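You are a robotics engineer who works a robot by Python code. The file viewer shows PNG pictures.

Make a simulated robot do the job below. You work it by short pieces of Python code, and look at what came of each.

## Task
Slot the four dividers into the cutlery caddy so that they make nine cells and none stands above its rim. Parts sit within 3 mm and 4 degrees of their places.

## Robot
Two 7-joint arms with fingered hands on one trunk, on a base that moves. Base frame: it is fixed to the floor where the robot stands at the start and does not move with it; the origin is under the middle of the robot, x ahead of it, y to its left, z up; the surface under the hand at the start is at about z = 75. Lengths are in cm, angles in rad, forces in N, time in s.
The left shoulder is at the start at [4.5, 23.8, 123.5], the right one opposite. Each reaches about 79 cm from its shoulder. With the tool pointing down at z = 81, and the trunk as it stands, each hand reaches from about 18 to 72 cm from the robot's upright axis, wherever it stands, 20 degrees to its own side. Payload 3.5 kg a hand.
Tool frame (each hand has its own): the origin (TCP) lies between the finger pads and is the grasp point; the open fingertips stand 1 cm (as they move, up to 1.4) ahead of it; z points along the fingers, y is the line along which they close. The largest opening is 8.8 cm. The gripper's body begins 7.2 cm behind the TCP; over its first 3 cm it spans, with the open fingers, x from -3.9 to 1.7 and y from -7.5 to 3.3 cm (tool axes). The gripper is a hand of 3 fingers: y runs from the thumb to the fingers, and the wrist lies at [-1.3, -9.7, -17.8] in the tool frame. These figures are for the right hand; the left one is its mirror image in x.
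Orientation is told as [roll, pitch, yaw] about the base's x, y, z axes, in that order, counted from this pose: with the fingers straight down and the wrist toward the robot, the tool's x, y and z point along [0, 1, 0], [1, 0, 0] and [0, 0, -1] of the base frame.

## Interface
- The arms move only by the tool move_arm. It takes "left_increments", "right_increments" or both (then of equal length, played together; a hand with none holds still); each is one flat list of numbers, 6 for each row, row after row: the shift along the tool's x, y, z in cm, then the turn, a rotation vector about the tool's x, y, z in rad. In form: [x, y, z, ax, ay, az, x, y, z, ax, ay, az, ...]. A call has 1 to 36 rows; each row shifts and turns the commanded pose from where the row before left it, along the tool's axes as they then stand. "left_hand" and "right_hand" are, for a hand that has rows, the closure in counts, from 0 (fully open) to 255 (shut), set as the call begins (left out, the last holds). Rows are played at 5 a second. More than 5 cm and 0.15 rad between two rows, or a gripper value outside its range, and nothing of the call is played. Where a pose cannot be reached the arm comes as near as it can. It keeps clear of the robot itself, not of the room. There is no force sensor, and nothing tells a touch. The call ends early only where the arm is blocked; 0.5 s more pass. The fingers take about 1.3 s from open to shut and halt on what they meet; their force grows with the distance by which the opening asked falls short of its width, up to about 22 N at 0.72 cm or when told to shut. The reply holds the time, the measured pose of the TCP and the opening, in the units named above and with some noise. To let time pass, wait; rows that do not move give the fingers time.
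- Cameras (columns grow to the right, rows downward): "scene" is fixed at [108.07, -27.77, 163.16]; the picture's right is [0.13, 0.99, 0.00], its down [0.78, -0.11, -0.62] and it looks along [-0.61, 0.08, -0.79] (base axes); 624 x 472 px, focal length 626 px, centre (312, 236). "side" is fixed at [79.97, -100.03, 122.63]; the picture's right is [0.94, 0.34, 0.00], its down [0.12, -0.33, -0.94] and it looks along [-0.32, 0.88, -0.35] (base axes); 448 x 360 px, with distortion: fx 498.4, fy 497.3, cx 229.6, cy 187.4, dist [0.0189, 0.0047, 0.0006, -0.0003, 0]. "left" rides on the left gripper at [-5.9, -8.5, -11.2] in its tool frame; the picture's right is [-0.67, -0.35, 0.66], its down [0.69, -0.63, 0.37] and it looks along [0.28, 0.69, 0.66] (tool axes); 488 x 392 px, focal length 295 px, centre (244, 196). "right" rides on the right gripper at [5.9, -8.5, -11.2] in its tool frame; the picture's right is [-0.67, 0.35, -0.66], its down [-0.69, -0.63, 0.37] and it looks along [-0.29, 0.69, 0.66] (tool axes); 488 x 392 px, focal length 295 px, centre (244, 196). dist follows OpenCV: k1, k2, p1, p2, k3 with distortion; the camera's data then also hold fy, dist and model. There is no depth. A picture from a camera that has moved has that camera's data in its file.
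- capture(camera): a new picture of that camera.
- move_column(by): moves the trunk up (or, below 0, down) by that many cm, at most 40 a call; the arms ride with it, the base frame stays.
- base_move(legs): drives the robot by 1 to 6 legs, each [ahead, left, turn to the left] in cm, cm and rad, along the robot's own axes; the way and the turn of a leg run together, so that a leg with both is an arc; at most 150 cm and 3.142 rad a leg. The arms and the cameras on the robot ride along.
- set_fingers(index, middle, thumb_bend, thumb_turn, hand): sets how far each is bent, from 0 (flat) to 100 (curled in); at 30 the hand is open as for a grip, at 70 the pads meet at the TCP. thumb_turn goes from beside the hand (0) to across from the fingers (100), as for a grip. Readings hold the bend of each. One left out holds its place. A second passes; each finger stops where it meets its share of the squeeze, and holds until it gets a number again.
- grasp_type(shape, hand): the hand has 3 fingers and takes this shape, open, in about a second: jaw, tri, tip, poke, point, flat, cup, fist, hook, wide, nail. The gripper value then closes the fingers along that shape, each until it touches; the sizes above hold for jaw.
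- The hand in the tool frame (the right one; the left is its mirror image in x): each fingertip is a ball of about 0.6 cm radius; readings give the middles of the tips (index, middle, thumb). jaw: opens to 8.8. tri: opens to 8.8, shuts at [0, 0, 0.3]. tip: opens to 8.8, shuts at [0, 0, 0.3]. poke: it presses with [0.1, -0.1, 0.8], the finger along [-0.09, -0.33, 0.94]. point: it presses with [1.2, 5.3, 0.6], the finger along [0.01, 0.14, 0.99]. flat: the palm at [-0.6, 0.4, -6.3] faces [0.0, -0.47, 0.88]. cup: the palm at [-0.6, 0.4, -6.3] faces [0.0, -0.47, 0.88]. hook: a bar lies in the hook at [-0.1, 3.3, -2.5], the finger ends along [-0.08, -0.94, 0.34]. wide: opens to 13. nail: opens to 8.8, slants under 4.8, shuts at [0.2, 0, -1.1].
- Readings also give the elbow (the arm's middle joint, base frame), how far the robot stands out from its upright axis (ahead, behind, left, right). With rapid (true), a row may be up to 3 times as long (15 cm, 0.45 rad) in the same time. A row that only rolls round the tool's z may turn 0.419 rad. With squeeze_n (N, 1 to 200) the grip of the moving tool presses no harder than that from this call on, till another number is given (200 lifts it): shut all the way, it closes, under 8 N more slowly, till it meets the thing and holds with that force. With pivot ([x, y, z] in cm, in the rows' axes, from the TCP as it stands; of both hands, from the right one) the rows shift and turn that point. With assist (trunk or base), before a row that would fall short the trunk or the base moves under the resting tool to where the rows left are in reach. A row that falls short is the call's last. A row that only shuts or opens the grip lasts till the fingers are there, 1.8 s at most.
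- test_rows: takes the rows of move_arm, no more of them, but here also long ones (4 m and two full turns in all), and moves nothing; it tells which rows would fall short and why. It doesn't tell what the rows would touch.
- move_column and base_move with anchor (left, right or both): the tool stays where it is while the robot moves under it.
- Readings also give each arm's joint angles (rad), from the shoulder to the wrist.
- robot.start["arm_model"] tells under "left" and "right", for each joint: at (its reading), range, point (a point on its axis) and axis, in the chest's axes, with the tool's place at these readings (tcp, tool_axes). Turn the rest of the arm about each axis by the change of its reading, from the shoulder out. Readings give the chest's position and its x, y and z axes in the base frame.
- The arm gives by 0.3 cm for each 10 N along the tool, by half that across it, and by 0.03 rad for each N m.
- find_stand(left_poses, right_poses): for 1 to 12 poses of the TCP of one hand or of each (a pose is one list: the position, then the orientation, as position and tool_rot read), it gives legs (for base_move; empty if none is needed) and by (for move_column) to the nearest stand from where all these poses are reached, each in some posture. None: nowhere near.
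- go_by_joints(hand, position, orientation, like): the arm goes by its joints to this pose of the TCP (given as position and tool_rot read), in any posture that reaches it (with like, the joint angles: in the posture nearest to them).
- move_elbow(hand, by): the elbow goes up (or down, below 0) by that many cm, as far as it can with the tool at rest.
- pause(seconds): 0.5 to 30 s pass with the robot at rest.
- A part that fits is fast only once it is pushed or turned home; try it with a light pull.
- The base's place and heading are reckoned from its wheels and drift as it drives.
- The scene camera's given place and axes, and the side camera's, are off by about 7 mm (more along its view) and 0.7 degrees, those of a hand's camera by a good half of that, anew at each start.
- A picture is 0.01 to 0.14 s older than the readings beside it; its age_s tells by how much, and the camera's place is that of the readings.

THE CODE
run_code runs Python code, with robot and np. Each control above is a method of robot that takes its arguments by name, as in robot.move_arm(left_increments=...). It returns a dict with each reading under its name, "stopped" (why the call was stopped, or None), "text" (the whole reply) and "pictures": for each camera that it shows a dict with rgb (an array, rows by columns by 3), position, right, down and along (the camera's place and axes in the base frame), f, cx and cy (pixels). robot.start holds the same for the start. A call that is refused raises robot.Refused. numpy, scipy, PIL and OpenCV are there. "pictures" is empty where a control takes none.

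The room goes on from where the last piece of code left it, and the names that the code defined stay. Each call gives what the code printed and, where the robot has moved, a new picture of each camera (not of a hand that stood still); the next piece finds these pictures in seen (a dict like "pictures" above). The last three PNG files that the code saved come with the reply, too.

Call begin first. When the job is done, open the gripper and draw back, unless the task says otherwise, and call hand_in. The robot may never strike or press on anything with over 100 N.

Request:
begin()

```text
The code runs in /workdir/runs/start0.
time_s: 0.0
left_position: [52.54, 8.03, 111.68]
left_tool_rot: [0.0, 0.001, -0.001]
left_finger_gap: 8.77
left_shape: jaw
left_bend: [30.0, 30.0, 30.0, 97.0]
left_fingertips: [[-0.46, 4.87, 0.24], [0.88, 4.98, 0.29], [0.0, -4.99, 0.06]]
left_joint angles: [0.976, -0.222, 0.073, 1.794, 0.791, -2.665, 1.229]
left_elbow: [26.92, 13.38, 105.92]
right_position: [42.03, -27.95, 109.47]
right_tool_rot: [0.002, 0.002, -0.001]
right_finger_gap: 8.75
right_shape: jaw
right_bend: [30.0, 30.0, 30.0, 97.0]
right_fingertips: [[0.57, 4.95, 0.19], [-0.92, 5.07, 0.33], [-0.02, -4.99, 0.09]]
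right_joint angles: [0.572, 1.023, -0.096, 2.316, 1.747, -2.251, 1.625]
right_elbow: [18.03, -47.85, 111.22]
trunk travel left (down, up): [-30.5, 15.0]
robot x, y, heading: [-0.01, 0.12, -0.001]
stands out: [59.0, 23.0, 31.5, 55.8]
chest position: [-0.72, -0.24, 122.98]
chest axes: [[0.998, 0.0001, -0.0635], [0.0, 1.0, 0.0013], [0.0635, -0.0013, 0.998]]
at 0 s; pictures: scene, right, left, side
```

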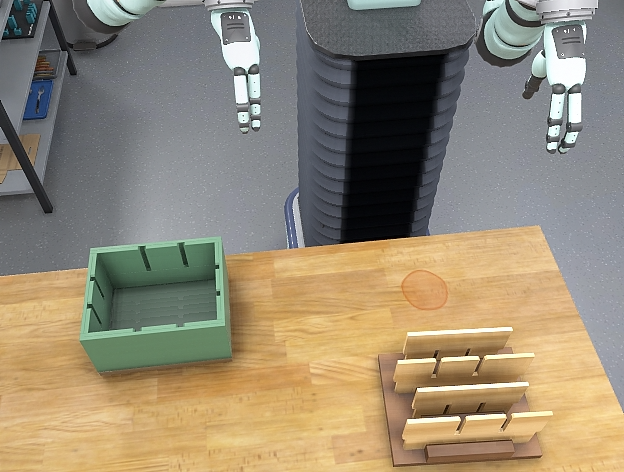

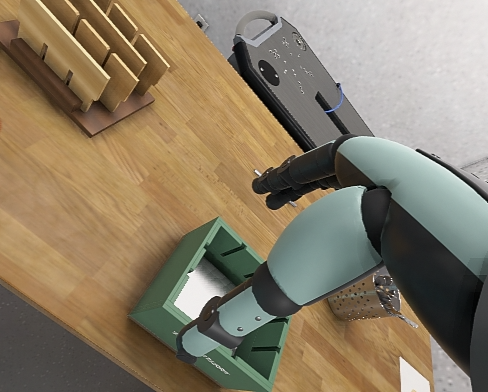

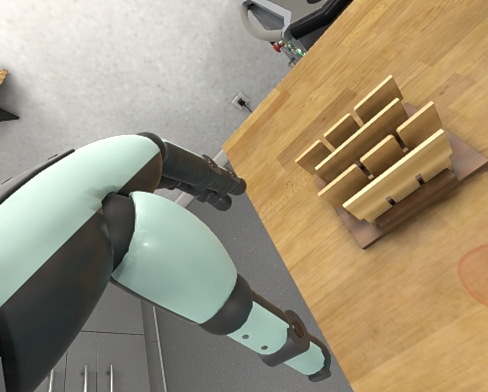

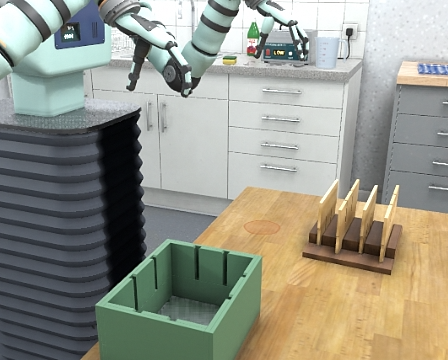

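```python
from PIL import Image
import cv2, json
S=robot.start
print(S.keys())
for k,p in S['pictures'].items():
    print(k,{a:(b if a!='rgb' else b.shape) for a,b in p.items()})
print(S['arm_model'])
def crop(p,box,s,name):
    im=Image.fromarray(p['rgb'] if isinstance(p,dict) else p).crop(box)
    im=im.resize((int(im.width*s),int(im.height*s)),Image.BICUBIC); im.save(name)
crop(S['pictures']['scene'],(70,220,250,390),5,'a.png')
crop(S['pictures']['scene'],(365,310,565,472),5,'b.png')
crop(S['pictures']['side'],(290,165,420,285),7,'c.png')
```

```text
dict_keys(['stopped', 'text', 'time_s', 'left_position', 'left_tool_rot', 'left_finger_gap', 'left_shape', 'left_bend', 'left_fingertips', 'left_joint angles', 'left_elbow', 'right_position', 'right_tool_rot', 'right_finger_gap', 'right_shape', 'right_bend', 'right_fingertips', 'right_joint angles', 'right_elbow', 'trunk travel left (down, up)', 'robot x, y, heading', 'stands out', 'chest position', 'chest axes', 'pictures', 'arm_model'])
scene {'position': array([108.07, -27.77, 163.16]), 'right': array([0.1336, 0.991 , 0.    ]), 'down': array([ 0.7813, -0.1053, -0.6152]), 'along': array([-0.6097,  0.0822, -0.7884]), 'f': 625.5, 'cx': 312.0, 'cy': 236.0, 'age_s': 0.049, 'rgb': (472, 624, 3)}
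right {'position': array([ 33.57, -22.09, 120.77]), 'right': array([ 0.3509, -0.6699,  0.6543]), 'down': array([-0.6288, -0.6863, -0.3655]), 'along': array([ 0.6939, -0.2831, -0.6621]), 'f': 295.2, 'cx': 244.0, 'cy': 196.0, 'age_s': 0.037, 'rgb': (392, 488, 3)}
left {'position': array([ 44.15,   2.2 , 122.88]), 'right': array([-0.3492, -0.6689, -0.6562]), 'down': array([-0.6294,  0.6862, -0.3647]), 'along': array([ 0.6943,  0.2857, -0.6606]), 'f': 295.2, 'cx': 244.0, 'cy': 196.0, 'age_s': 0.031, 'rgb': (392, 488, 3)}
side {'position': array([  79.97, -100.03,  122.63]), 'right': array([0.9398, 0.3418, 0.    ]), 'down': array([ 0.1205, -0.3314, -0.9358]), 'along': array([-0.3198,  0.8794, -0.3526]), 'f': 498.4, 'cx': 229.6, 'cy': 187.4, 'fy': 497.3, 'dist': array([ 0.0189,  0.0047,  0.0006, -0.0003,  0.    ]), 'model': 'radial', 'age_s': 0.036, 'rgb': (360, 448, 3)}
{'left': {'at': [0.97529, -0.22096, 0.07365, 1.79437, 0.79133, -2.66529, 1.22801], 'range': [[-1.15192, 2.96706], [-0.40143, 2.56563], [-2.56563, 2.56563], [0.03491, 2.51327], [-2.86234, 2.86234], [-2.86234, 2.86234], [-3.00197, 3.00197]], 'point': [[3.69, 17.47, 0.08], [5.34, 23.95, 0.91], [11.84, 20.94, -4.59], [28.71, 13.42, -15.16], [34.89, 11.48, -8.09], [42.93, 9.58, 9.5], [46.52, 9.57, 5.33]], 'axis': [[0.0006, -0.9557, -0.2942], [0.5589, -0.2437, 0.7926], [-0.7195, 0.3326, 0.6096], [-0.3699, -0.9265, 0.0689], [-0.4136, 0.0977, -0.9052], [-0.9444, -0.2913, -0.1525], [-0.6524, 0.0011, 0.7579]], 'slides': [False, False, False, False, False, False, False], 'tcp': [53.75, 8.29, -7.61], 'tool_axes': [[-0.0001, 1.0, -0.0015], [0.9979, 0.0002, 0.0649], [0.0649, -0.0015, -0.9979]]}, 'right': {'at': [0.57317, 1.02206, -0.09547, 2.31605, 1.74638, -2.2506, 1.62473], 'range': [[-1.15192, 2.96706], [-0.40143, 2.56563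], [-2.56563, 2.56563], [0.03491, 2.51327], [-2.86234, 2.86234], [-2.86234, 2.86234], [-3.00197, 3.00197]], 'point': [[3.69, -17.14, 0.13], [4.77, -23.78, 0.44], [8.46, -31.17, -3.21], [19.56, -47.81, -10.46], [25.45, -42.62, -4.94], [32.49, -28.79, 6.77], [36.08, -28.8, 2.6]], 'axis': [[-0.0008, -0.9549, 0.2968], [-0.8389, -0.1609, -0.5199], [0.4079, -0.8183, -0.405], [-0.2786, -0.534, 0.7983], [0.3624, 0.7113, 0.6022], [0.9817, 0.0469, 0.1845], [0.652, -0.0012, -0.7582]], 'slides': [False, False, False, False, False, False, False], 'tcp': [43.3, -27.55, -10.36], 'tool_axes': [[0.0001, 1.0, -0.0015], [0.9979, 0.0, 0.0644], [0.0644, -0.0015, -0.9979]]}}
at 0 s; pictures: a.png, b.png, c.png
```

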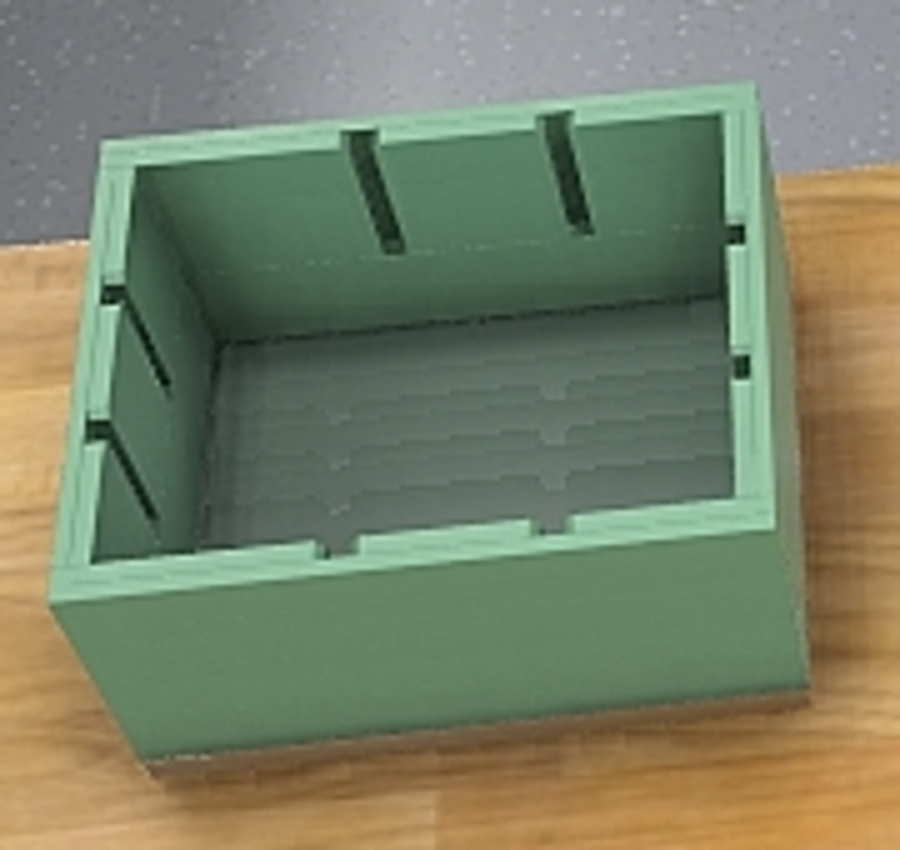

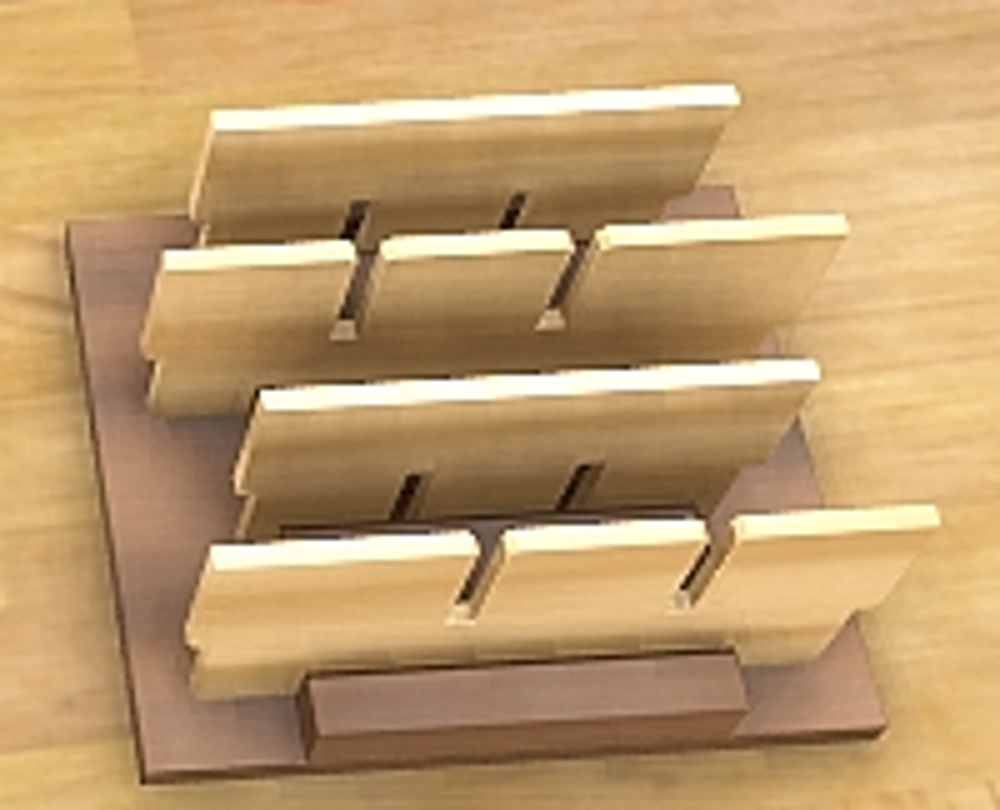

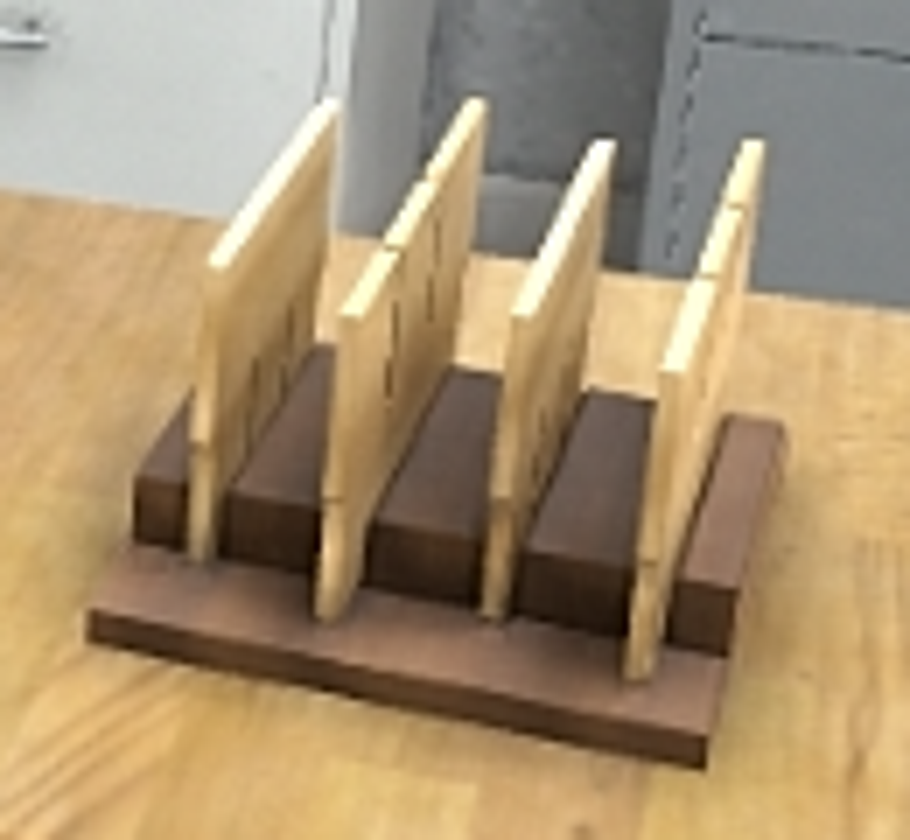

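```python
from scipy.spatial.transform import Rotation as Rot
from scipy.optimize import least_squares
np.set_printoptions(precision=2,suppress=True,linewidth=150)
def ray(p,u,v):
    fx=p['f']; fy=p.get('fy',fx)
    x=(u-p['cx'])/fx; y=(v-p['cy'])/fy
    if 'dist' in p and p['dist'] is not None:
        K=np.array([[fx,0,p['cx']],[0,fy,p['cy']],[0,0,1.]])
        x,y=cv2.undistortPoints(np.array([[[u,v]]],float),K,np.array(p['dist'],float))[0,0]
    d=np.array(p['right'])*x+np.array(p['down'])*y+np.array(p['along'])
    return np.array(p['position'],float),d/np.linalg.norm(d)
def onz(p,u,v,z):
    o,d=ray(p,u,v); return o+d*(z-o[2])/d[2]
def proj(p,X):
    X=np.atleast_2d(np.array(X,float))-np.array(p['position'])
    z=X@np.array(p['along']); x=X@np.array(p['right'])/z; y=X@np.array(p['down'])/z
    if 'dist' in p and p['dist'] is not None:
        k1,k2,p1,p2,k3=p['dist']; r2=x*x+y*y; c=1+k1*r2+k2*r2**2+k3*r2**3
        x,y=x*c+2*p1*x*y+p2*(r2+2*x*x), y*c+p1*(r2+2*y*y)+2*p2*x*y
    return np.stack([p['cx']+p['f']*x,p['cy']+p.get('fy',p['f'])*y],-1)
def tri(*obs):
    A=np.zeros((3,3));b=np.zeros(3);rs=[]
    for p,u,v in obs:
        o,d=ray(p,u,v); M=np.eye(3)-np.outer(d,d); A+=M;b+=M@o; rs.append((o,M))
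    X=np.linalg.solve(A,b)
    return X,[round(float(np.linalg.norm(M@(X-o))),2) for o,M in rs]
P0=S['pictures']; sc=P0['scene']; sd=P0['side']
A=lambda x,y:(sc,70+x/5,220+y/5)
B=lambda x,y:(sc,365+x/5,310+y/5)
C=lambda x,y:(sd,290+x/7,165+y/7)
for n,a,b in [('d1 -y',B(211,120),C(218,265)),('d1 +y',B(738,94),C(331,101)),('d2 -y',B(162,260),C(351,315)),('d2 +y',B(847,223),C(477,100)),
 ('d3 -y',B(258,400),C(522,316)),('d3 +y',B(819,369),C(605,143)),('d4 -y',B(211,556),C(674,372)),('d4 +y',B(937,515),C(753,143)),('rack',B(141,775),C(708,738))]:
    print(n,*tri(a,b))
crop(sd,(80,225,280,360),5,'a.png')
crop(P0['left'],(280,60,488,260),5,'b.png')
crop(P0['right'],(120,205,310,392),5,'c.png')
```

```text
d1 -y [66.27 -8.55 84.93] [0.45, 0.45]
d1 +y [67.25  6.63 84.78] [0.57, 0.57]
d2 -y [ 70.33 -10.85  84.93] [0.47, 0.47]
d2 +y [71.6   8.28 84.81] [0.57, 0.57]
d3 -y [74.68 -9.19 84.89] [0.46, 0.46]
d3 +y [75.69  6.06 84.69] [0.51, 0.51]
d4 -y [ 78.74 -11.39  84.82] [0.41, 0.41]
d4 +y [80.01  7.73 84.65] [0.53, 0.53]
rack [ 80.85 -12.65  74.89] [0.53, 0.53]
at 0 s; pictures: a.png, b.png, c.png
```

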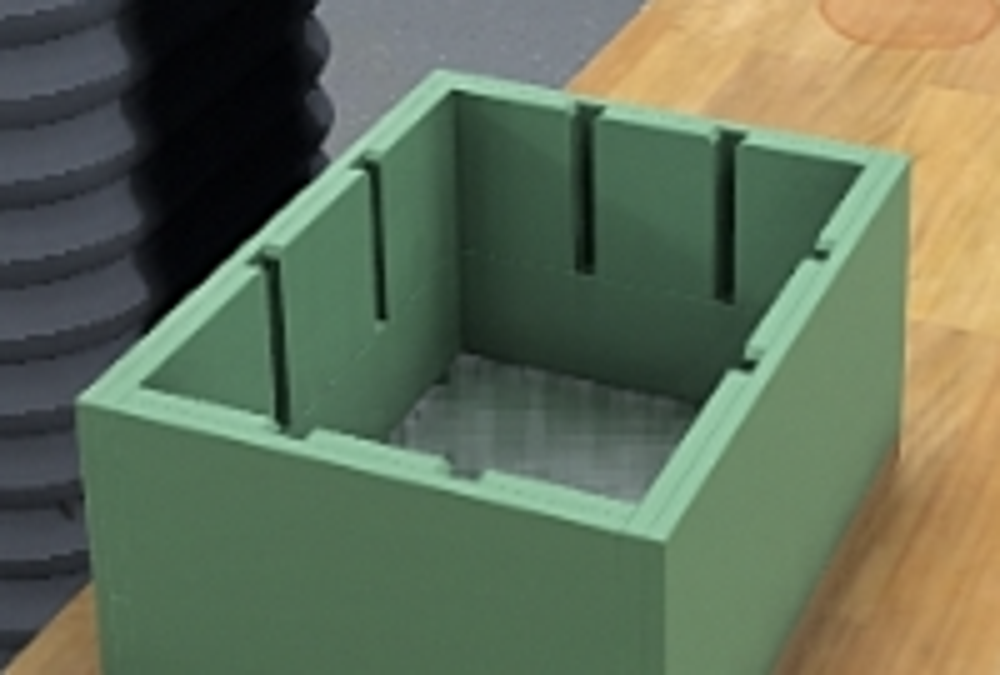

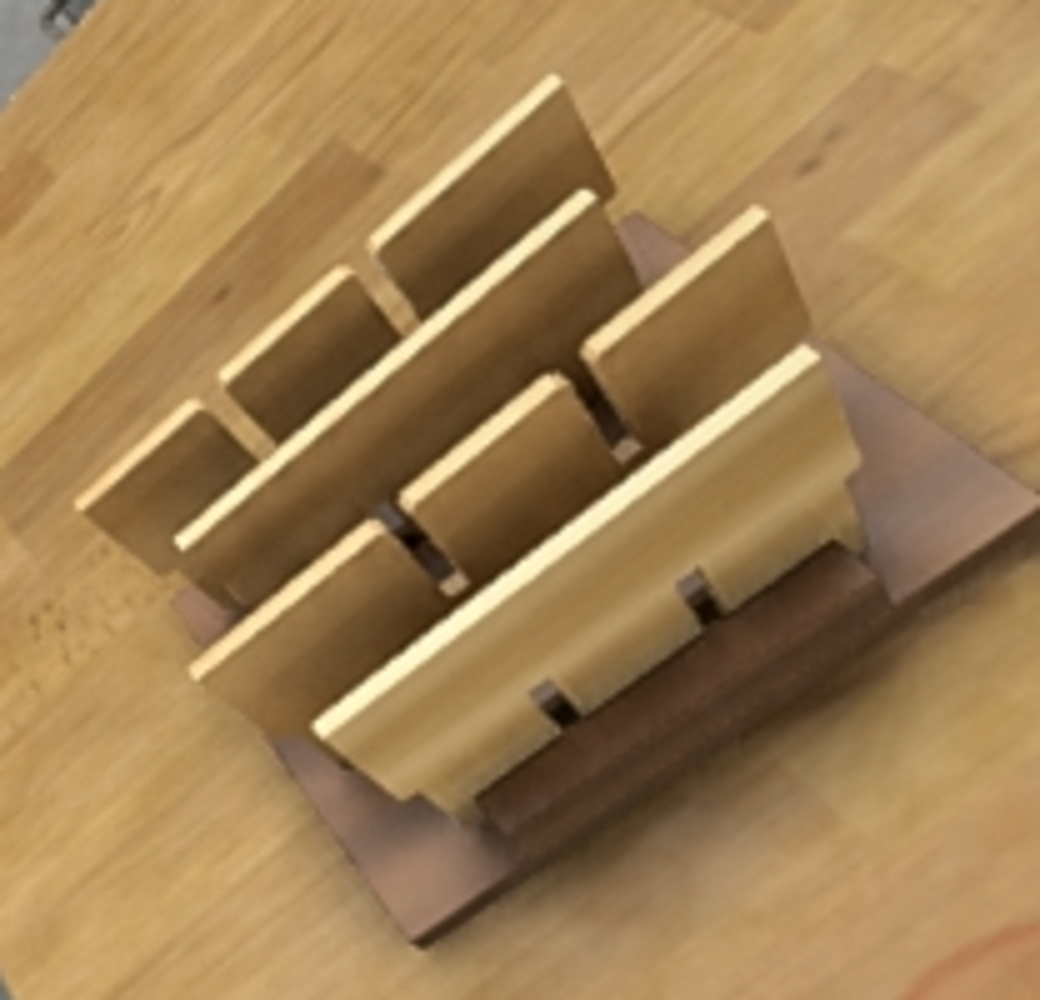

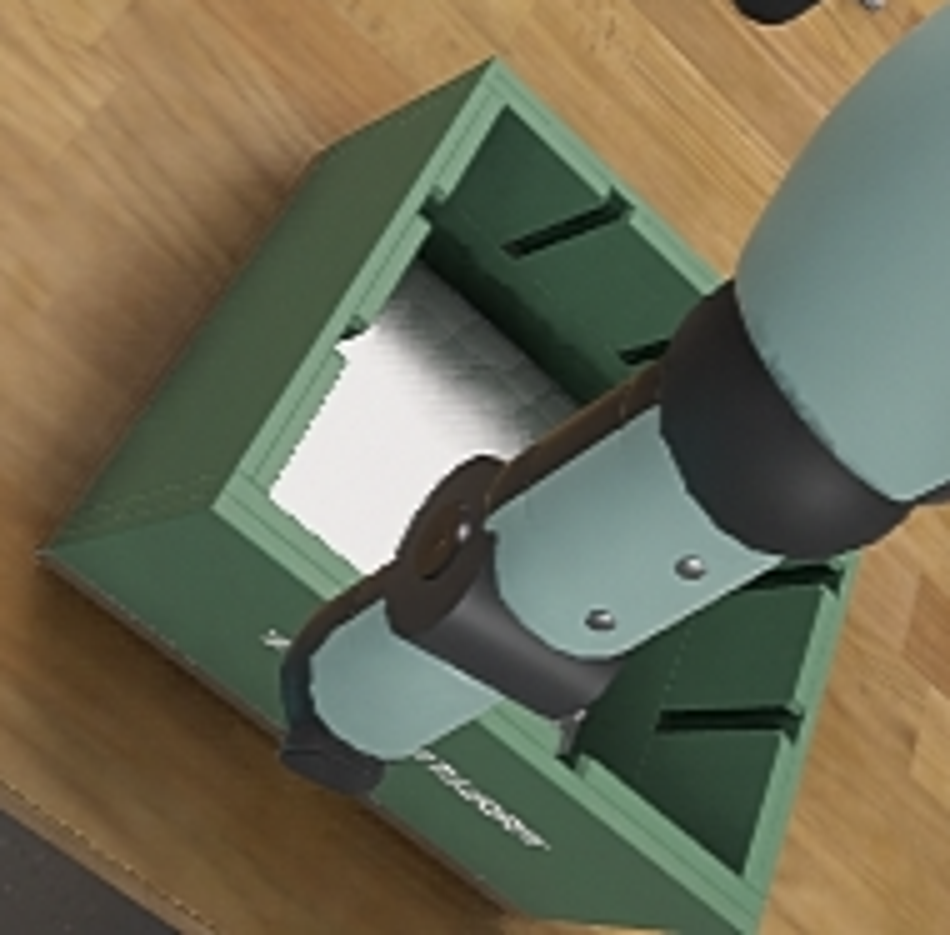

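```python
D=lambda x,y:(sd,80+x/5,225+y/5)
cor={}
for n,a,b in [('near -y',A(102,143),D(78,402)),('near +y',A(756,84),D(437,70)),('far +y',A(774,527),D(910,157)),('far -y',A(49,603),D(666,540))]:
    X,e=tri(a,b); cor[n]=X; print(n,X,e)
z=85.3
for z in [85.0]:
    c0=onz(*A(102,143),z); c1=onz(*A(756,84),z); c2=onz(*A(774,527),z); c3=onz(*A(49,603),z)
    print(c0,c1,c2,c3)
    ey=(c1-c0+c2-c3); ey/=np.linalg.norm(ey); ex=np.array([ey[1],-ey[0],0]); cc=(c0+c1+c2+c3)/4
    print('centre',cc,'yaw',np.degrees(np.arctan2(-ey[0],ey[1])))
    for n,pts in dict(outer=[(102,143),(756,84),(774,527),(49,603)],inner=[(135,167),(724,113),(734,497),(91,563)],near=[(340,132),(379,129),(536,115),(574,112)],far=[(315,543),(359,538),(530,520),(572,516)],my=[(101,287),(98,304),(87,422),(84,441)],py=[(745,226),(746,244),(750,356),(751,377)]).items():
        print(n,[np.round([(onz(*A(*q),z)-cc)@ex,(onz(*A(*q),z)-cc)@ey],2).tolist() for q in pts])
z=84.8
for n,pts in dict(d2=[(162,260),(353,248),(381,246),(571,236),(598,235),(847,223)],d4=[(211,556),(476,541),(505,539),(706,527),(736,525),(937,515)]).items():
    Q=[onz(*B(*q),z) for q in pts]; c=(Q[0]+Q[-1])/2; e=Q[-1]-Q[0]; e/=np.linalg.norm(e)
    print(n,c,np.degrees(np.arctan2(-e[0],e[1])),[round((q-c)@e,2) for q in Q])
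def onplane(p,u,v,X0,n):
    o,d=ray(p,u,v); return o+d*((X0-o)@n)/(d@n)
for n,ends,pts in [('d1',[(211,130),(738,104)],[(349,202),(372,200),(507,195),(529,193),(190,217),(697,192)]),('d3',[(258,410),(819,379)],[(405,476),(433,474),(578,465),(606,463),(236,492),(767,464)]),
  ('d4',[(211,567),(937,525)],[(447,624),(474,622),(668,610),(692,608),(187,645),(872,609),(193,700),(820,660)])]:
    Q=[onz(*B(*q),z) for q in ends]; c=(Q[0]+Q[-1])/2; e=Q[-1]-Q[0]; L=np.linalg.norm(e); e/=L; nn=np.array([e[1],-e[0],0])
    print(n,c,L,[np.round([(onplane(*B(*q),c,nn)-c)@e,onplane(*B(*q),c,nn)[2]-z],2).tolist() for q in pts])
```

```text
near -y [ 45.23 -54.22  85.34] [0.41, 0.41]
near +y [ 45.42 -33.93  85.28] [0.52, 0.52]
far +y [ 61.66 -34.08  85.24] [0.4, 0.4]
far -y [ 61.54 -54.29  85.34] [0.32, 0.32]
[ 45.48 -54.22  85.  ] [ 45.86 -33.89  85.  ] [ 61.99 -34.1   85.  ] [ 61.71 -54.37  85.  ]
centre [ 53.76 -44.15  85.  ] yaw -0.938060501863732
outer [[-8.12, -10.21], [-8.06, 10.12], [8.06, 10.18], [8.12, -10.09]]
inner [[-7.05, -9.1], [-7.02, 9.09], [6.94, 9.07], [6.96, -9.05]]
near [[-7.68, -2.86], [-7.66, -1.65], [-7.64, 3.22], [-7.61, 4.41]]
far [[7.05, -2.79], [7.04, -1.56], [7.02, 3.26], [7.03, 4.45]]
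my [[-2.6, -9.7], [-1.98, -9.73], [2.2, -9.64], [2.85, -9.66]]
py [[-2.58, 9.63], [-1.9, 9.65], [2.17, 9.66], [2.92, 9.66]]
d2 [71.5  -1.39 84.8 ] -4.30619142571797 [np.float64(-9.55), np.float64(-4.24), np.float64(-3.46), np.float64(1.83), np.float64(2.58), np.float64(9.55)]
d4 [79.89 -1.98 84.8 ] -4.365599201566906 [np.float64(-9.52), np.float64(-2.61), np.float64(-1.84), np.float64(3.43), np.float64(4.22), np.float64(9.52)]
d1 [67.62 -1.15 84.8 ] 15.077247613804301 [[-2.86, -4.81], [-2.18, -4.76], [1.87, -4.87], [2.51, -4.82], [-7.53, -5.26], [7.66, -5.29]]
d3 [75.99 -1.78 84.8 ] 15.137113365212791 [[-2.76, -5.03], [-1.98, -5.0], [2.1, -4.94], [2.89, -4.91], [-7.46, -5.5], [7.64, -5.63]]
d4 [80.16 -2.07 84.8 ] 18.99797421018694 [[-2.42, -5.15], [-1.69, -5.12], [3.63, -5.07], [4.28, -5.03], [-9.48, -5.59], [9.51, -5.92], [-8.8, -10.04], [9.14, -9.8]]
at 0 s; pictures: none, as the robot has not moved
```

```python
print('table edge',onz(sc,300,248,75),onz(sc,540,226,75),onz(sc,0,276,75),onz(sc,624,415,75))
print('column top front', tri((sc,325,56),(sd,103,131)), tri((sc,475,38),(sd,139,110)))
R0=np.array([[0,1,0],[1,0,0],[0,0,-1.]]).T
def RT(rpy): return Rot.from_euler('xyz',rpy).as_matrix()@R0
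def RPY(R): return Rot.from_matrix(R@R0.T).as_euler('xyz')
AM=S['arm_model']
def fk_chest(h,q,pts=False):
    m=AM[h]; R=np.eye(3); t=np.zeros(3); P=[];Ax=[]
    for i in range(7):
        a=np.array(m['axis'][i]); a=a/np.linalg.norm(a); p=np.array(m['point'][i])
        P.append(R@p+t); Ax.append(R@a)
        Ri=Rot.from_rotvec(a*(q[i]-m['at'][i])).as_matrix()
        t=t+R@(p-Ri@p); R=R@Ri
    T=R@np.array(m['tcp'])+t; Rt=R@np.array(m['tool_axes']).T
    return (T,Rt,np.array(P),np.array(Ax)) if pts else (T,Rt)
def chest(st): return np.array(st['chest position']),np.array(st['chest axes']).T
def fk(h,q,ch):
    c,Rc=ch; T,Rt,P,Ax=fk_chest(h,q,True); return c+Rc@T,Rc@Rt,P@Rc.T+c,Ax@Rc.T
def ik(h,pos,R,q0,ch,iters=80):
    q=np.array(q0,float); rg=np.array(AM[h]['range']); lo=rg[:,0]+.05; hi=rg[:,1]-.05
    for it in range(iters):
        T,Rt,P,Ax=fk(h,q,ch)
        e=np.r_[(pos-T)/30,Rot.from_matrix(R@Rt.T).as_rotvec()]
        if np.linalg.norm(e)<1e-3: return q,True
        J=np.vstack([np.cross(Ax,T-P).T/30,Ax.T])
        free=np.ones(7)
        for k in range(2):
            Jf=J*free
            dq=Jf.T@np.linalg.solve(Jf@Jf.T+1e-3*np.eye(6),e)
            bad=((q<=lo)&(dq<0))|((q>=hi)&(dq>0))
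            if not bad.any(): break
            free[bad]=0
        m=np.abs(dq).max()
        if m>.4: dq*=.4/m
        q=np.clip(q+dq,lo,hi)
    return q,False
print(fk('right',S['right_joint angles'],chest(S))[:3])
rng=np.random.default_rng(0)
def sols(h,pos,R,ch,n=12):
    rg=np.array(AM[h]['range']); out=[]
    for k in range(n):
        q,ok=ik(h,np.array(pos,float),R,rng.uniform(rg[:,0],rg[:,1]),ch,50)
        if ok: out.append(q)
    return out
c,Rc=chest(S)
ch=(c+np.array([18,-8,0]),Rc)
for h in ['right','left']:
  for name,pos in [('caddy',[53.7,-44,84]),('d2',[71.5,-1.4,84])]:
    print(h,name,[(y,len(sols(h,pos,RT([0,0,np.radians(y)]),ch,8))) for y in range(-180,180,30)])
```

```text
table edge [ 42.27 -21.03  75.  ] [43.13 22.63 75.  ] [ 41.36 -72.38  75.  ] [78.87 22.17 75.  ]
column top front (array([ 19.83, -13.45,  97.43]), [0.71, 0.71]) (array([12.66, 15.39, 94.81]), [0.45, 0.45])
(array([ 41.81, -27.81, 109.8 ]), array([[ 0.,  1., -0.],
       [ 1., -0., -0.],
       [-0., -0., -1.]]), array([[  2.97, -17.38, 122.85],
       [  4.07, -24.02, 123.08],
       [  7.51, -31.41, 119.2 ],
       [ 18.1 , -48.05, 111.24],
       [ 24.34, -42.87, 116.37],
       [ 32.14, -29.05, 127.6 ],
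       [ 35.45, -29.06, 123.2 ]]))
right caddy [(-180, 4), (-150, 4), (-120, 3), (-90, 4), (-60, 4), (-30, 4), (0, 5), (30, 5), (60, 6), (90, 6), (120, 4), (150, 8)]
right d2 [(-180, 0), (-150, 0), (-120, 0), (-90, 0), (-60, 0), (-30, 3), (0, 6), (30, 5), (60, 3), (90, 6), (120, 0), (150, 0)]
left caddy [(-180, 0), (-150, 0), (-120, 0), (-90, 0), (-60, 0), (-30, 0), (0, 0), (30, 0), (60, 0), (90, 0), (120, 0), (150, 0)]
left d2 [(-180, 0), (-150, 0), (-120, 0), (-90, 6), (-60, 4), (-30, 3), (0, 2), (30, 4), (60, 3), (90, 5), (120, 0), (150, 0)]
at 0 s; pictures: none, as the robot has not moved
```

```python
pk=[[79.6,-2,83.5,0,0,-0.075],[79.6,-2,97,0,0,-0.075],[67,-1,83.5,0,0,-0.075]]
pl0=[[56.1,-44,83.5,0,0,0],[56.1,-44,97,0,0,0]]
pl180=[[51.3,-44,83.5,0,0,3.14],[51.3,-44,97,0,0,3.14]]
pl90=[[53.7,-46.4,83.5,0,0,1.57],[53.7,-40.3,97,0,0,1.57]]
for name,ps in [('pk',pk),('pl0',pl0),('pl180',pl180),('pl90',pl90),('all',pk+pl0+pl180+pl90)]:
    try:
        r=robot.find_stand(right_poses=ps); print(name,r['text'])
    except Exception as e: print(name,e)
for dx,dy in [(12,-10),(14,-14),(15,-20)]:
  ch=(c+np.array([dx,dy,0]),Rc)
  print(dx,dy)
  for name,pos,y in [('d4',[79.6,-2,83.5],-4),('180lo',[51.3,-44,83.5],180),('180hi',[51.3,-44,97],180)]:
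    ss=sols('right',pos,RT([0,0,np.radians(y)]),ch,10)
    print(name)
    for q in ss[:5]: print('  ',q,fk('right',q,ch)[2][3])
```

```text
pk legs: [[15.0, 0.0, 0.0], [0.0, 0.0, 0.262]]
by: -10.0
pl0 legs: []
by: -10.0
pl180 legs: [[15.0, 0.0, 0.0]]
by: -10.0
pl90 legs: [[7.5, -7.5, 0.0]]
by: -20.0
all legs: [[15.0, 0.0, 0.0], [0.0, 0.0, 0.262]]
by: -10.0
12 -10
d4
180lo
   [ 0.66  0.77 -0.65  1.28  2.49 -2.81 -1.44] [ 34.06 -51.54 106.18]
   [ 0.72  0.83 -0.79  1.28  2.41 -2.58 -1.61] [ 34.76 -52.42 107.94]
   [ 1.12  0.98 -1.56  1.29 -1.89  1.9  -0.15] [ 39.16 -53.   116.96]
   [ 1.48 -0.16  2.23  1.28  0.64  1.8  -1.37] [ 44.29 -24.04 115.37]
   [ 0.92 -0.24  1.21  1.29  0.67  2.81 -2.06] [ 37.77 -25.92 103.41]
180hi
   [ 1.54 -0.29  1.83  1.55 -1.01 -2.35  2.95] [ 43.23 -20.26 117.18]
   [ 1.57 -0.28  1.87  1.55  0.39  2.3  -1.9 ] [ 43.39 -20.21 117.88]
   [ 1.8  -0.16  2.26  1.55  0.38  1.94 -1.57] [ 44.68 -21.09 124.38]
   [ 1.54 -0.29  1.83  1.55 -1.01 -2.35  2.95] [ 43.23 -20.26 117.18]
   [ 0.99  1.12 -0.98  1.55 -2.49  2.68 -0.46] [ 35.94 -56.48 117.96]
14 -14
d4
180lo
   [ 1.44 -0.35  2.08  1.43 -1.15 -1.92  2.93] [ 43.47 -23.49 113.46]
   [ 1.65  0.72 -2.51  1.42 -0.91  1.25 -0.09] [ 47.45 -47.88 126.12]
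   [ 1.16  0.97 -1.62  1.43 -1.81  1.8   0.04] [ 41.72 -56.54 117.56]
   [ 1.49 -0.32  2.18  1.43 -1.25 -1.84  2.9 ] [ 44.13 -23.72 114.73]
   [ 1.44 -0.35  2.09  1.43 -1.15 -1.92  2.93] [ 43.48 -23.48 113.49]
180hi
   [ 1.78 -0.35  2.16  1.68  0.43  2.06 -1.67] [ 44.12 -20.69 122.29]
   [ 1.61  1.16 -1.91  1.69 -1.54  1.83  0.04] [ 41.25 -57.5  129.58]
   [ 1.8  -0.34  2.18  1.68 -1.34 -2.04  2.85] [ 44.2  -20.76 122.63]
   [ 1.98 -0.17  2.52  1.67  0.37  1.74 -1.37] [ 45.41 -23.01 128.75]
   [ 1.18  1.16 -1.27  1.69 -2.03  2.27 -0.05] [ 39.14 -60.1  121.66]
15 -20
d4
180lo
   [ 1.7  -0.35  2.52  1.48 -1.49 -1.63  2.95] [ 44.9  -27.09 119.27]
   [ 1.7  -0.35  2.52  1.48 -1.49 -1.63  2.95] [ 44.9  -27.09 119.27]
   [ 1.7  -0.35  2.52  1.48 -1.49 -1.63  2.95] [ 44.9  -27.09 119.27]
   [ 0.66  0.67 -0.74  1.49  2.5  -2.73 -1.19] [ 37.42 -58.93 104.19]
   [ 1.36  0.85 -1.9   1.5  -1.52  1.55  0.23] [ 46.15 -58.36 120.33]
180hi
   [ 1.04  1.   -1.04  1.74  2.81 -2.45 -1.2 ] [ 41.46 -63.73 116.82]
   [ 1.12  1.03 -1.16  1.75 -2.07  2.31  0.13] [ 41.91 -63.85 118.83]
at 0 s; pictures: scene, side
```

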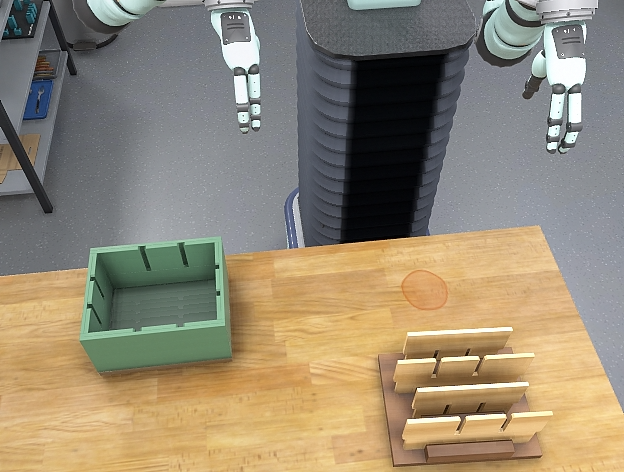

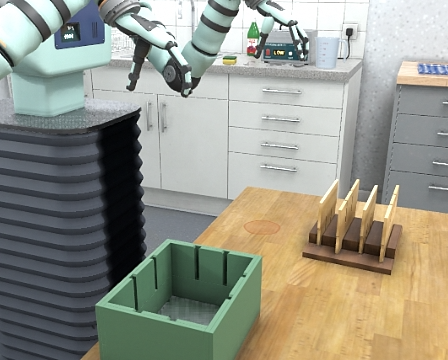

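```python
r=robot.base_move(legs=[[15,0,0],[0,0,0.262]]); print(r['text'])
r=robot.move_column(by=-10); print(r['text'])
st=r
```

```text
time_s: 2.9
left_position: [63.52, 21.47, 111.73]
left_tool_rot: [0.0, 0.003, 0.266]
left_finger_gap: 8.77
left_shape: jaw
left_bend: [30.0, 30.0, 30.0, 97.0]
left_fingertips: [[-0.46, 4.87, 0.24], [0.88, 4.98, 0.29], [0.0, -4.99, 0.06]]
left_joint angles: [0.976, -0.222, 0.075, 1.794, 0.791, -2.667, 1.229]
left_elbow: [37.15, 19.98, 105.85]
right_position: [62.71, -15.79, 109.52]
right_tool_rot: [0.001, 0.001, 0.267]
right_finger_gap: 8.75
right_shape: jaw
right_bend: [30.0, 30.0, 30.0, 97.0]
right_fingertips: [[0.57, 4.95, 0.19], [-0.92, 5.07, 0.33], [-0.02, -4.99, 0.09]]
right_joint angles: [0.574, 1.023, -0.094, 2.316, 1.749, -2.25, 1.625]
right_elbow: [45.09, -41.58, 111.4]
trunk travel left (down, up): [-30.5, 15.0]
robot x, y, heading: [15.37, -0.56, 0.267]
stands out: [58.9, 24.5, 31.5, 55.8]
chest position: [14.1, -0.37, 122.98]
chest axes: [[0.9626, 0.2635, -0.0632], [-0.2639, 0.9645, 0.0013], [0.0613, 0.0155, 0.998]]
time_s: 4.7
left_position: [64.09, 21.71, 100.32]
left_tool_rot: [0.003, 0.027, 0.266]
left_finger_gap: 8.77
left_shape: jaw
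left_bend: [30.0, 30.0, 30.0, 97.0]
left_fingertips: [[-0.46, 4.87, 0.24], [0.88, 4.98, 0.29], [0.0, -4.99, 0.06]]
left_joint angles: [1.031, -0.258, 0.087, 1.897, 0.901, -2.869, 1.353]
left_elbow: [39.14, 18.99, 94.51]
right_position: [62.7, -15.85, 99.67]
right_tool_rot: [0.004, 0.0, 0.265]
right_finger_gap: 8.75
right_shape: jaw
right_bend: [30.0, 30.0, 30.0, 97.0]
right_fingertips: [[0.57, 4.95, 0.19], [-0.92, 5.07, 0.33], [-0.02, -4.99, 0.09]]
right_joint angles: [0.831, 1.66, -0.461, 2.449, 1.644, -1.529, 1.604]
right_elbow: [43.96, -46.78, 116.9]
trunk travel left (down, up): [-20.5, 25.0]
robot x, y, heading: [15.38, -0.56, 0.267]
stands out: [59.4, 24.5, 31.6, 59.5]
chest position: [17.2, 0.36, 112.63]
chest axes: [[0.9509, 0.2604, -0.167], [-0.2639, 0.9646, 0.0016], [0.1615, 0.0425, 0.9859]]
at 5 s; pictures: scene, right, left, side
```

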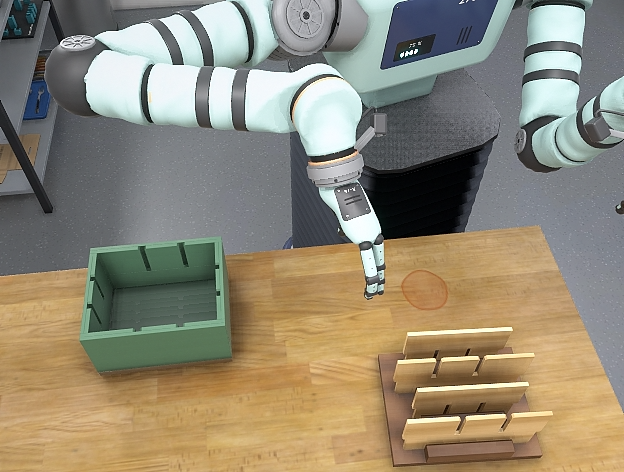

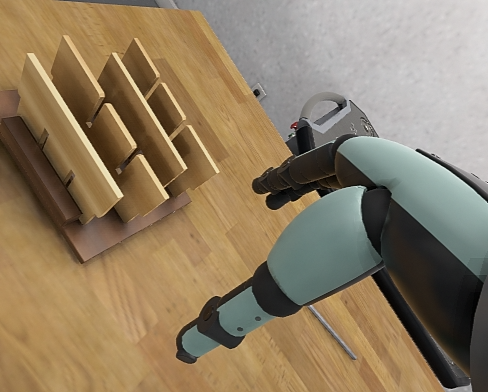

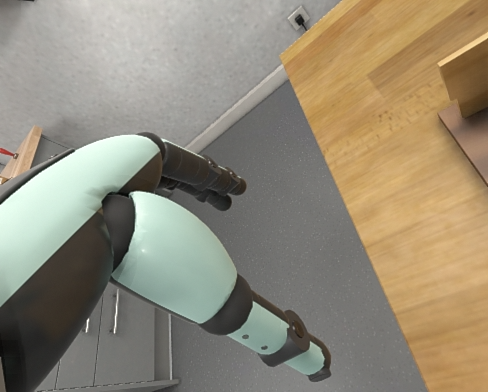

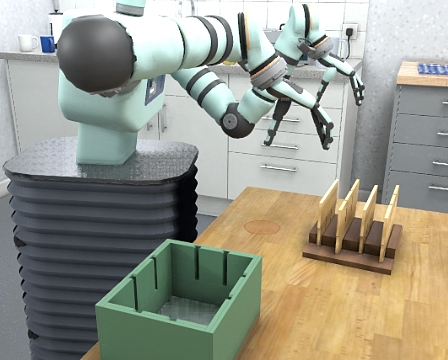

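```python
import pickle
LOG=[]   # (tag, cam, picture, readings)
def pose(h,s=None):
    s=s or st
    return np.array(s[h+'_position'],float),RT(s[h+'_tool_rot'])
def mkrows(p0,Ra,wps,step=3.0,astep=0.12):
    rows=[]
    for p1,Rb in wps:
        p1=np.array(p1,float)
        rv=Rot.from_matrix(Ra.T@Rb).as_rotvec()
        n=int(max(1,np.ceil(np.linalg.norm(p1-p0)/step-1e-6),np.ceil(np.linalg.norm(rv)/astep-1e-6)))
        Rk=Ra
        for k in range(n):
            rows.append(np.r_[Rk.T@((p1-p0)/n),rv/n]); Rk=Rk@Rot.from_rotvec(rv/n).as_matrix()
        p0,Ra=p1,Rb
    return np.array(rows)
def Y(deg,roll=0,pitch=0): return RT(np.radians([roll,pitch,deg]))
def brief(h,r):
    print(f"t={r['time_s']} {h} pos",r[h+'_position'],'rot deg',np.degrees(r[h+'_tool_rot']),'gap',r[h+'_finger_gap'],'q',r[h+'_joint angles'],'elbow',r[h+'_elbow'],'stopped',r['stopped'])
def go(h,wps,step=3.0,astep=0.12,hand=None,quiet=False,**kw):
    global st
    p0,Ra=pose(h); rows=mkrows(p0,Ra,wps,step,astep)
    for i in range(0,len(rows),36):
        a={h+'_increments':[float(x) for x in rows[i:i+36].ravel()]}
        if hand is not None: a[h+'_hand']=int(hand)
        st=robot.move_arm(**a,**kw)
        if st['stopped']: print(st['text']); break
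    if not quiet: brief(h,st)
    return st
def test(h,wps):
    p0,Ra=pose(h); rows=mkrows(p0,Ra,wps,30,0.8)
    r=robot.test_rows(**{h+'_increments':[float(x) for x in rows.ravel()]}); print(r['text']); return r
test('right',[([79.6,-2,97],Y(-4)),([79.6,-2,83.5],Y(-4)),([79.6,-2,99],Y(-4)),([56,-44,99],Y(0)),([56,-44,83.5],Y(0))])
for sgn in (1,-1):
    test('right',[([71,-2,99],Y(-4)),([56,-44,99],Y(0)),([54,-44,99],Y(90*sgn)),([51.3,-44,99],Y(179*sgn)),([51.3,-44,83.5],Y(179*sgn))])
    test('right',[([71,-2,99],Y(-4)),([56,-44,99],Y(0)),([54,-44,99],Y(90*sgn)),([54,-44,83.5],Y(90*sgn))])
```

```text
every row is in reach
right fingertips at the last pose, as now bent (base frame): [[60.9, -43.5, 83.5], [61.0, -44.9, 83.4], [51.0, -44.0, 83.6]]
right hand would fall short: row 5, 6, 7, 8 (row 5: joint 5 at its end (1 is at the shoulder); short by 0.1 cm and 0.07 rad; another posture of the arm reaches the last pose; with assist the robot looks for a place from which the rows are in reach)
right fingertips at the last pose, as now bent (base frame): [[46.4, -44.4, 83.5], [46.3, -43.0, 83.4], [56.3, -44.1, 83.6]]
right hand would fall short: row 5 (row 5: joint 5 at its end (1 is at the shoulder); short by 0.1 cm and 0.07 rad; another posture of the arm reaches the last pose; with assist the robot looks for a place from which the rows are in reach)
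right fingertips at the last pose, as now bent (base frame): [[53.5, -39.1, 83.5], [54.9, -39.0, 83.4], [54.0, -49.0, 83.6]]
right hand would fall short: row 5, 6, 7, 8 (row 5: joint 1, 7 at its end (1 is at the shoulder); short by 0.2 cm and 0.087 rad; another posture of the arm reaches the last pose; with assist the robot looks for a place from which the rows are in reach)
right fingertips at the last pose, as now bent (base frame): [[46.4, -44.6, 83.5], [46.3, -43.2, 83.4], [56.3, -43.9, 83.6]]
right hand would fall short: row 5, 6 (row 5: joint 1, 7 at its end (1 is at the shoulder); short by 0.2 cm and 0.087 rad; another posture of the arm reaches the last pose; with assist the robot looks for a place from which the rows are in reach)
right fingertips at the last pose, as now bent (base frame): [[54.5, -48.9, 83.5], [53.1, -49.0, 83.4], [54.0, -39.0, 83.6]]
at 5 s; pictures: scene, side
```

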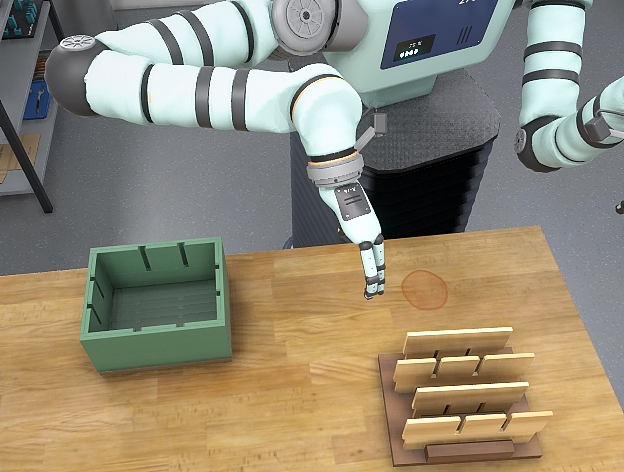

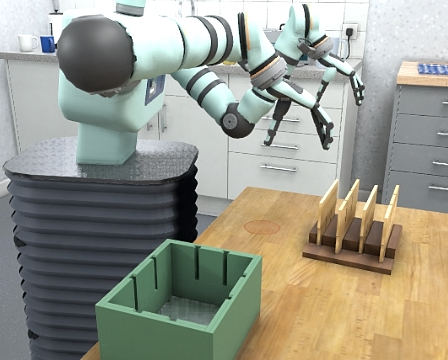

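```python
ch=chest(st); rg=np.array(AM['right']['range'])
def ik_ns(h,pos,R,q0,ch,iters=25,g=0.3):
    q=np.array(q0,float); rg=np.array(AM[h]['range']); mid=rg.mean(1); hw=(rg[:,1]-rg[:,0])/2
    for it in range(iters):
        T,Rt,P,Ax=fk(h,q,ch)
        e=np.r_[(pos-T)/30,Rot.from_matrix(R@Rt.T).as_rotvec()]
        J=np.vstack([np.cross(Ax,T-P).T/30,Ax.T]); Jp=J.T@np.linalg.inv(J@J.T+1e-4*np.eye(6))
        m=np.minimum(q-rg[:,0],rg[:,1]-q); grad=-np.sign(q-mid)*np.exp(-m/0.25)
        z=(np.eye(7)-Jp@J)@grad*(g if it<iters-4 else 0)
        z*=min(1,0.02/(np.abs(z).max()+1e-9))
        dq=Jp@e; dq*=min(1,.3/(np.abs(dq).max()+1e-9))
        q=q+dq+z
    return q,np.linalg.norm(e),np.minimum(q-rg[:,0],rg[:,1]-q).min()
ss=sols('right',[71.5,-1.4,97],Y(-4),ch,30)
U=[]
for q in ss:
    q,e,m=ik_ns('right',np.array([71.5,-1.4,97]),Y(-4),q,ch,60)
    if not any(np.abs(q-u).max()<0.5 for u in U): U.append(q); print(q,round(m,2),fk('right',q,ch)[2][3])
for q0 in U:
  for sgn in (1,-1):
    q=q0.copy(); ms=[]
    for t in np.linspace(0,1,19):
        p=np.array([71.5,-1.4,97])*(1-t)+t*np.array([51.3,-44,97]); q,e,m=ik_ns('right',p,Y(-4*(1-t)+sgn*180*t),q,ch,12); ms.append(m if e<.01 else -9)
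    print(q0,sgn,'min margin',round(min(ms),2),q,fk('right',q,ch)[2][3])
```

```text
[ 2.03  1.04 -1.85  1.96 -2.39  1.44 -1.75] 0.48 [ 55.98 -27.94 125.72]
[ 1.43  0.98 -1.07  1.95  1.59 -2.04  2.22] 0.56 [ 57.67 -30.33 112.3 ]
[ 0.99  0.48 -0.37  1.93  2.16  2.85  2.81] 0.01 [ 54.14 -22.77  96.45]
[ 0.92 -0.19  0.15  1.93  1.55  2.59  2.26] 0.21 [45.42 -7.05 91.69]
[ 0.92 -0.19  0.15  1.93  0.52 -2.59  1.23] 0.21 [45.4  -7.02 91.7 ]
[ 1.13  0.74 -0.63  1.94  2.78  2.49 -2.86] 0.08 [ 56.47 -27.44 102.52]
[ 2.03  1.04 -1.85  1.96 -2.39  1.44 -1.75] 1 min margin -3.86 [ 1.53  2.1  -1.66  1.9  -2.01  2.39 -6.86] [ 34.11 -48.89 122.92]
[ 2.03  1.04 -1.85  1.96 -2.39  1.44 -1.75] -1 min margin 0.34 [ 1.5   2.1  -1.63  1.9  -2.    2.38 -0.57] [ 34.14 -48.84 123.05]
[ 1.43  0.98 -1.07  1.95  1.59 -2.04  2.22] 1 min margin -0.22 [ 1.1   2.11 -1.29  1.9   2.92 -2.26 -2.04] [ 34.55 -48.11 124.71]
[ 1.43  0.98 -1.07  1.95  1.59 -2.04  2.22] -1 min margin -1.13 [ 2.92  1.29 -3.69  1.84  2.97 -1.55  3.48] [ 42.04 -37.82 135.84]
[ 0.99  0.48 -0.37  1.93  2.16  2.85  2.81] 1 min margin -0.59 [-0.64  1.65  0.73  1.81  3.35  3.33 -1.31] [ 33.5  -50.87 116.87]
[ 0.99  0.48 -0.37  1.93  2.16  2.85  2.81] -1 min margin -1.52 [ 1.98  2.12 -2.04  1.89  2.98  3.74  4.53] [ 33.71 -49.51 120.78]
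[ 0.92 -0.19  0.15  1.93  1.55  2.59  2.26] 1 min margin -0.1 [ 1.92  0.38  1.99  1.89  0.25  1.7  -1.97] [ 58.19 -14.57 119.8 ]
[ 0.92 -0.19  0.15  1.93  1.55  2.59  2.26] -1 min margin -0.06 [ 1.23  0.28  1.41  1.9  -0.15  2.92  3.05] [ 56.14 -18.54 100.05]
[ 0.92 -0.19  0.15  1.93  0.52 -2.59  1.23] 1 min margin -0.38 [ 1.22  0.29  1.39  1.9  -0.28 -3.23 -3.38] [ 55.97 -18.82  99.65]
[ 0.92 -0.19  0.15  1.93  0.52 -2.59  1.23] -1 min margin 0.01 [ 1.56  0.27  1.69  1.9  -1.35 -2.17  2.19] [ 58.35 -14.77 108.7 ]
[ 1.13  0.74 -0.63  1.94  2.78  2.49 -2.86] 1 min margin -3.9 [-1.22  1.75  1.16  1.78  4.19  2.5  -6.9 ] [ 33.87 -49.79 121.21]
[ 1.13  0.74 -0.63  1.94  2.78  2.49 -2.86] -1 min margin -0.5 [-0.64  1.65  0.72  1.81  3.37  3.31 -1.29] [ 33.5  -50.88 116.79]
at 5 s; pictures: none, as the robot has not moved
```

```python
qA=U[0]
for name,p,y in [('d4',[79.6,-2,83.5],-4),('d4hi',[79.6,-2,97],-4),('d1',[67,-1,83.5],-4),('mid',[62,-24,108],-20),('c0',[56,-44,83.5],0),('c90',[54,-44,83.5],-90),('c180',[51,-44,83.5],-180)]:
    q=qA.copy()
    for t in np.linspace(0,1,10):
        q,e,m=ik_ns('right',np.array([71.5,-1.4,97])*(1-t)+t*np.array(p),Y(-4*(1-t)+y*t),q,ch,12)
    print(name,q,round(e,3),round(m,2),fk('right',q,ch)[2][3])
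    if name=='mid': qmid=q
go('right',[([66,-22,106],Y(0))])
```

```text
d4 [ 1.77  0.83 -1.97  1.53 -2.43  1.08 -1.65] 0.0 0.43 [ 58.94 -23.72 117.43]
d4hi [ 1.97  0.98 -1.84  1.63 -2.26  1.28 -1.95] 0.0 0.6 [ 56.97 -26.56 124.03]
d1 [ 1.93  0.8  -2.13  2.01 -2.65  1.3  -1.24] 0.0 0.21 [ 58.36 -22.05 121.45]
mid [ 2.09  1.92 -1.56  2.42 -2.37  1.9  -2.23] 0.0 0.09 [ 39.05 -47.23 123.89]
c0 [ 1.57  2.32 -2.29  2.17 -2.69  0.31 -2.02] 0.0 0.17 [ 26.76 -49.54 121.9 ]
c90 [ 1.29  1.96 -1.85  2.28 -2.66  1.63 -0.97] 0.0 0.2 [ 37.73 -48.52 121.27]
c180 [ 1.24  1.89 -1.78  1.83 -1.7   1.73 -0.25] 0.0 0.68 [ 39.78 -48.07 120.28]
t=6.0 right pos [66.17, -21.92, 106.01] rot deg [0.   0.11 0.29] gap 8.75 q [0.904, 1.838, -0.41, 2.276, 1.869, -1.595, 1.625] elbow [40.75, -46.93, 121.83] stopped None
at 6 s; pictures: scene, right, side
```

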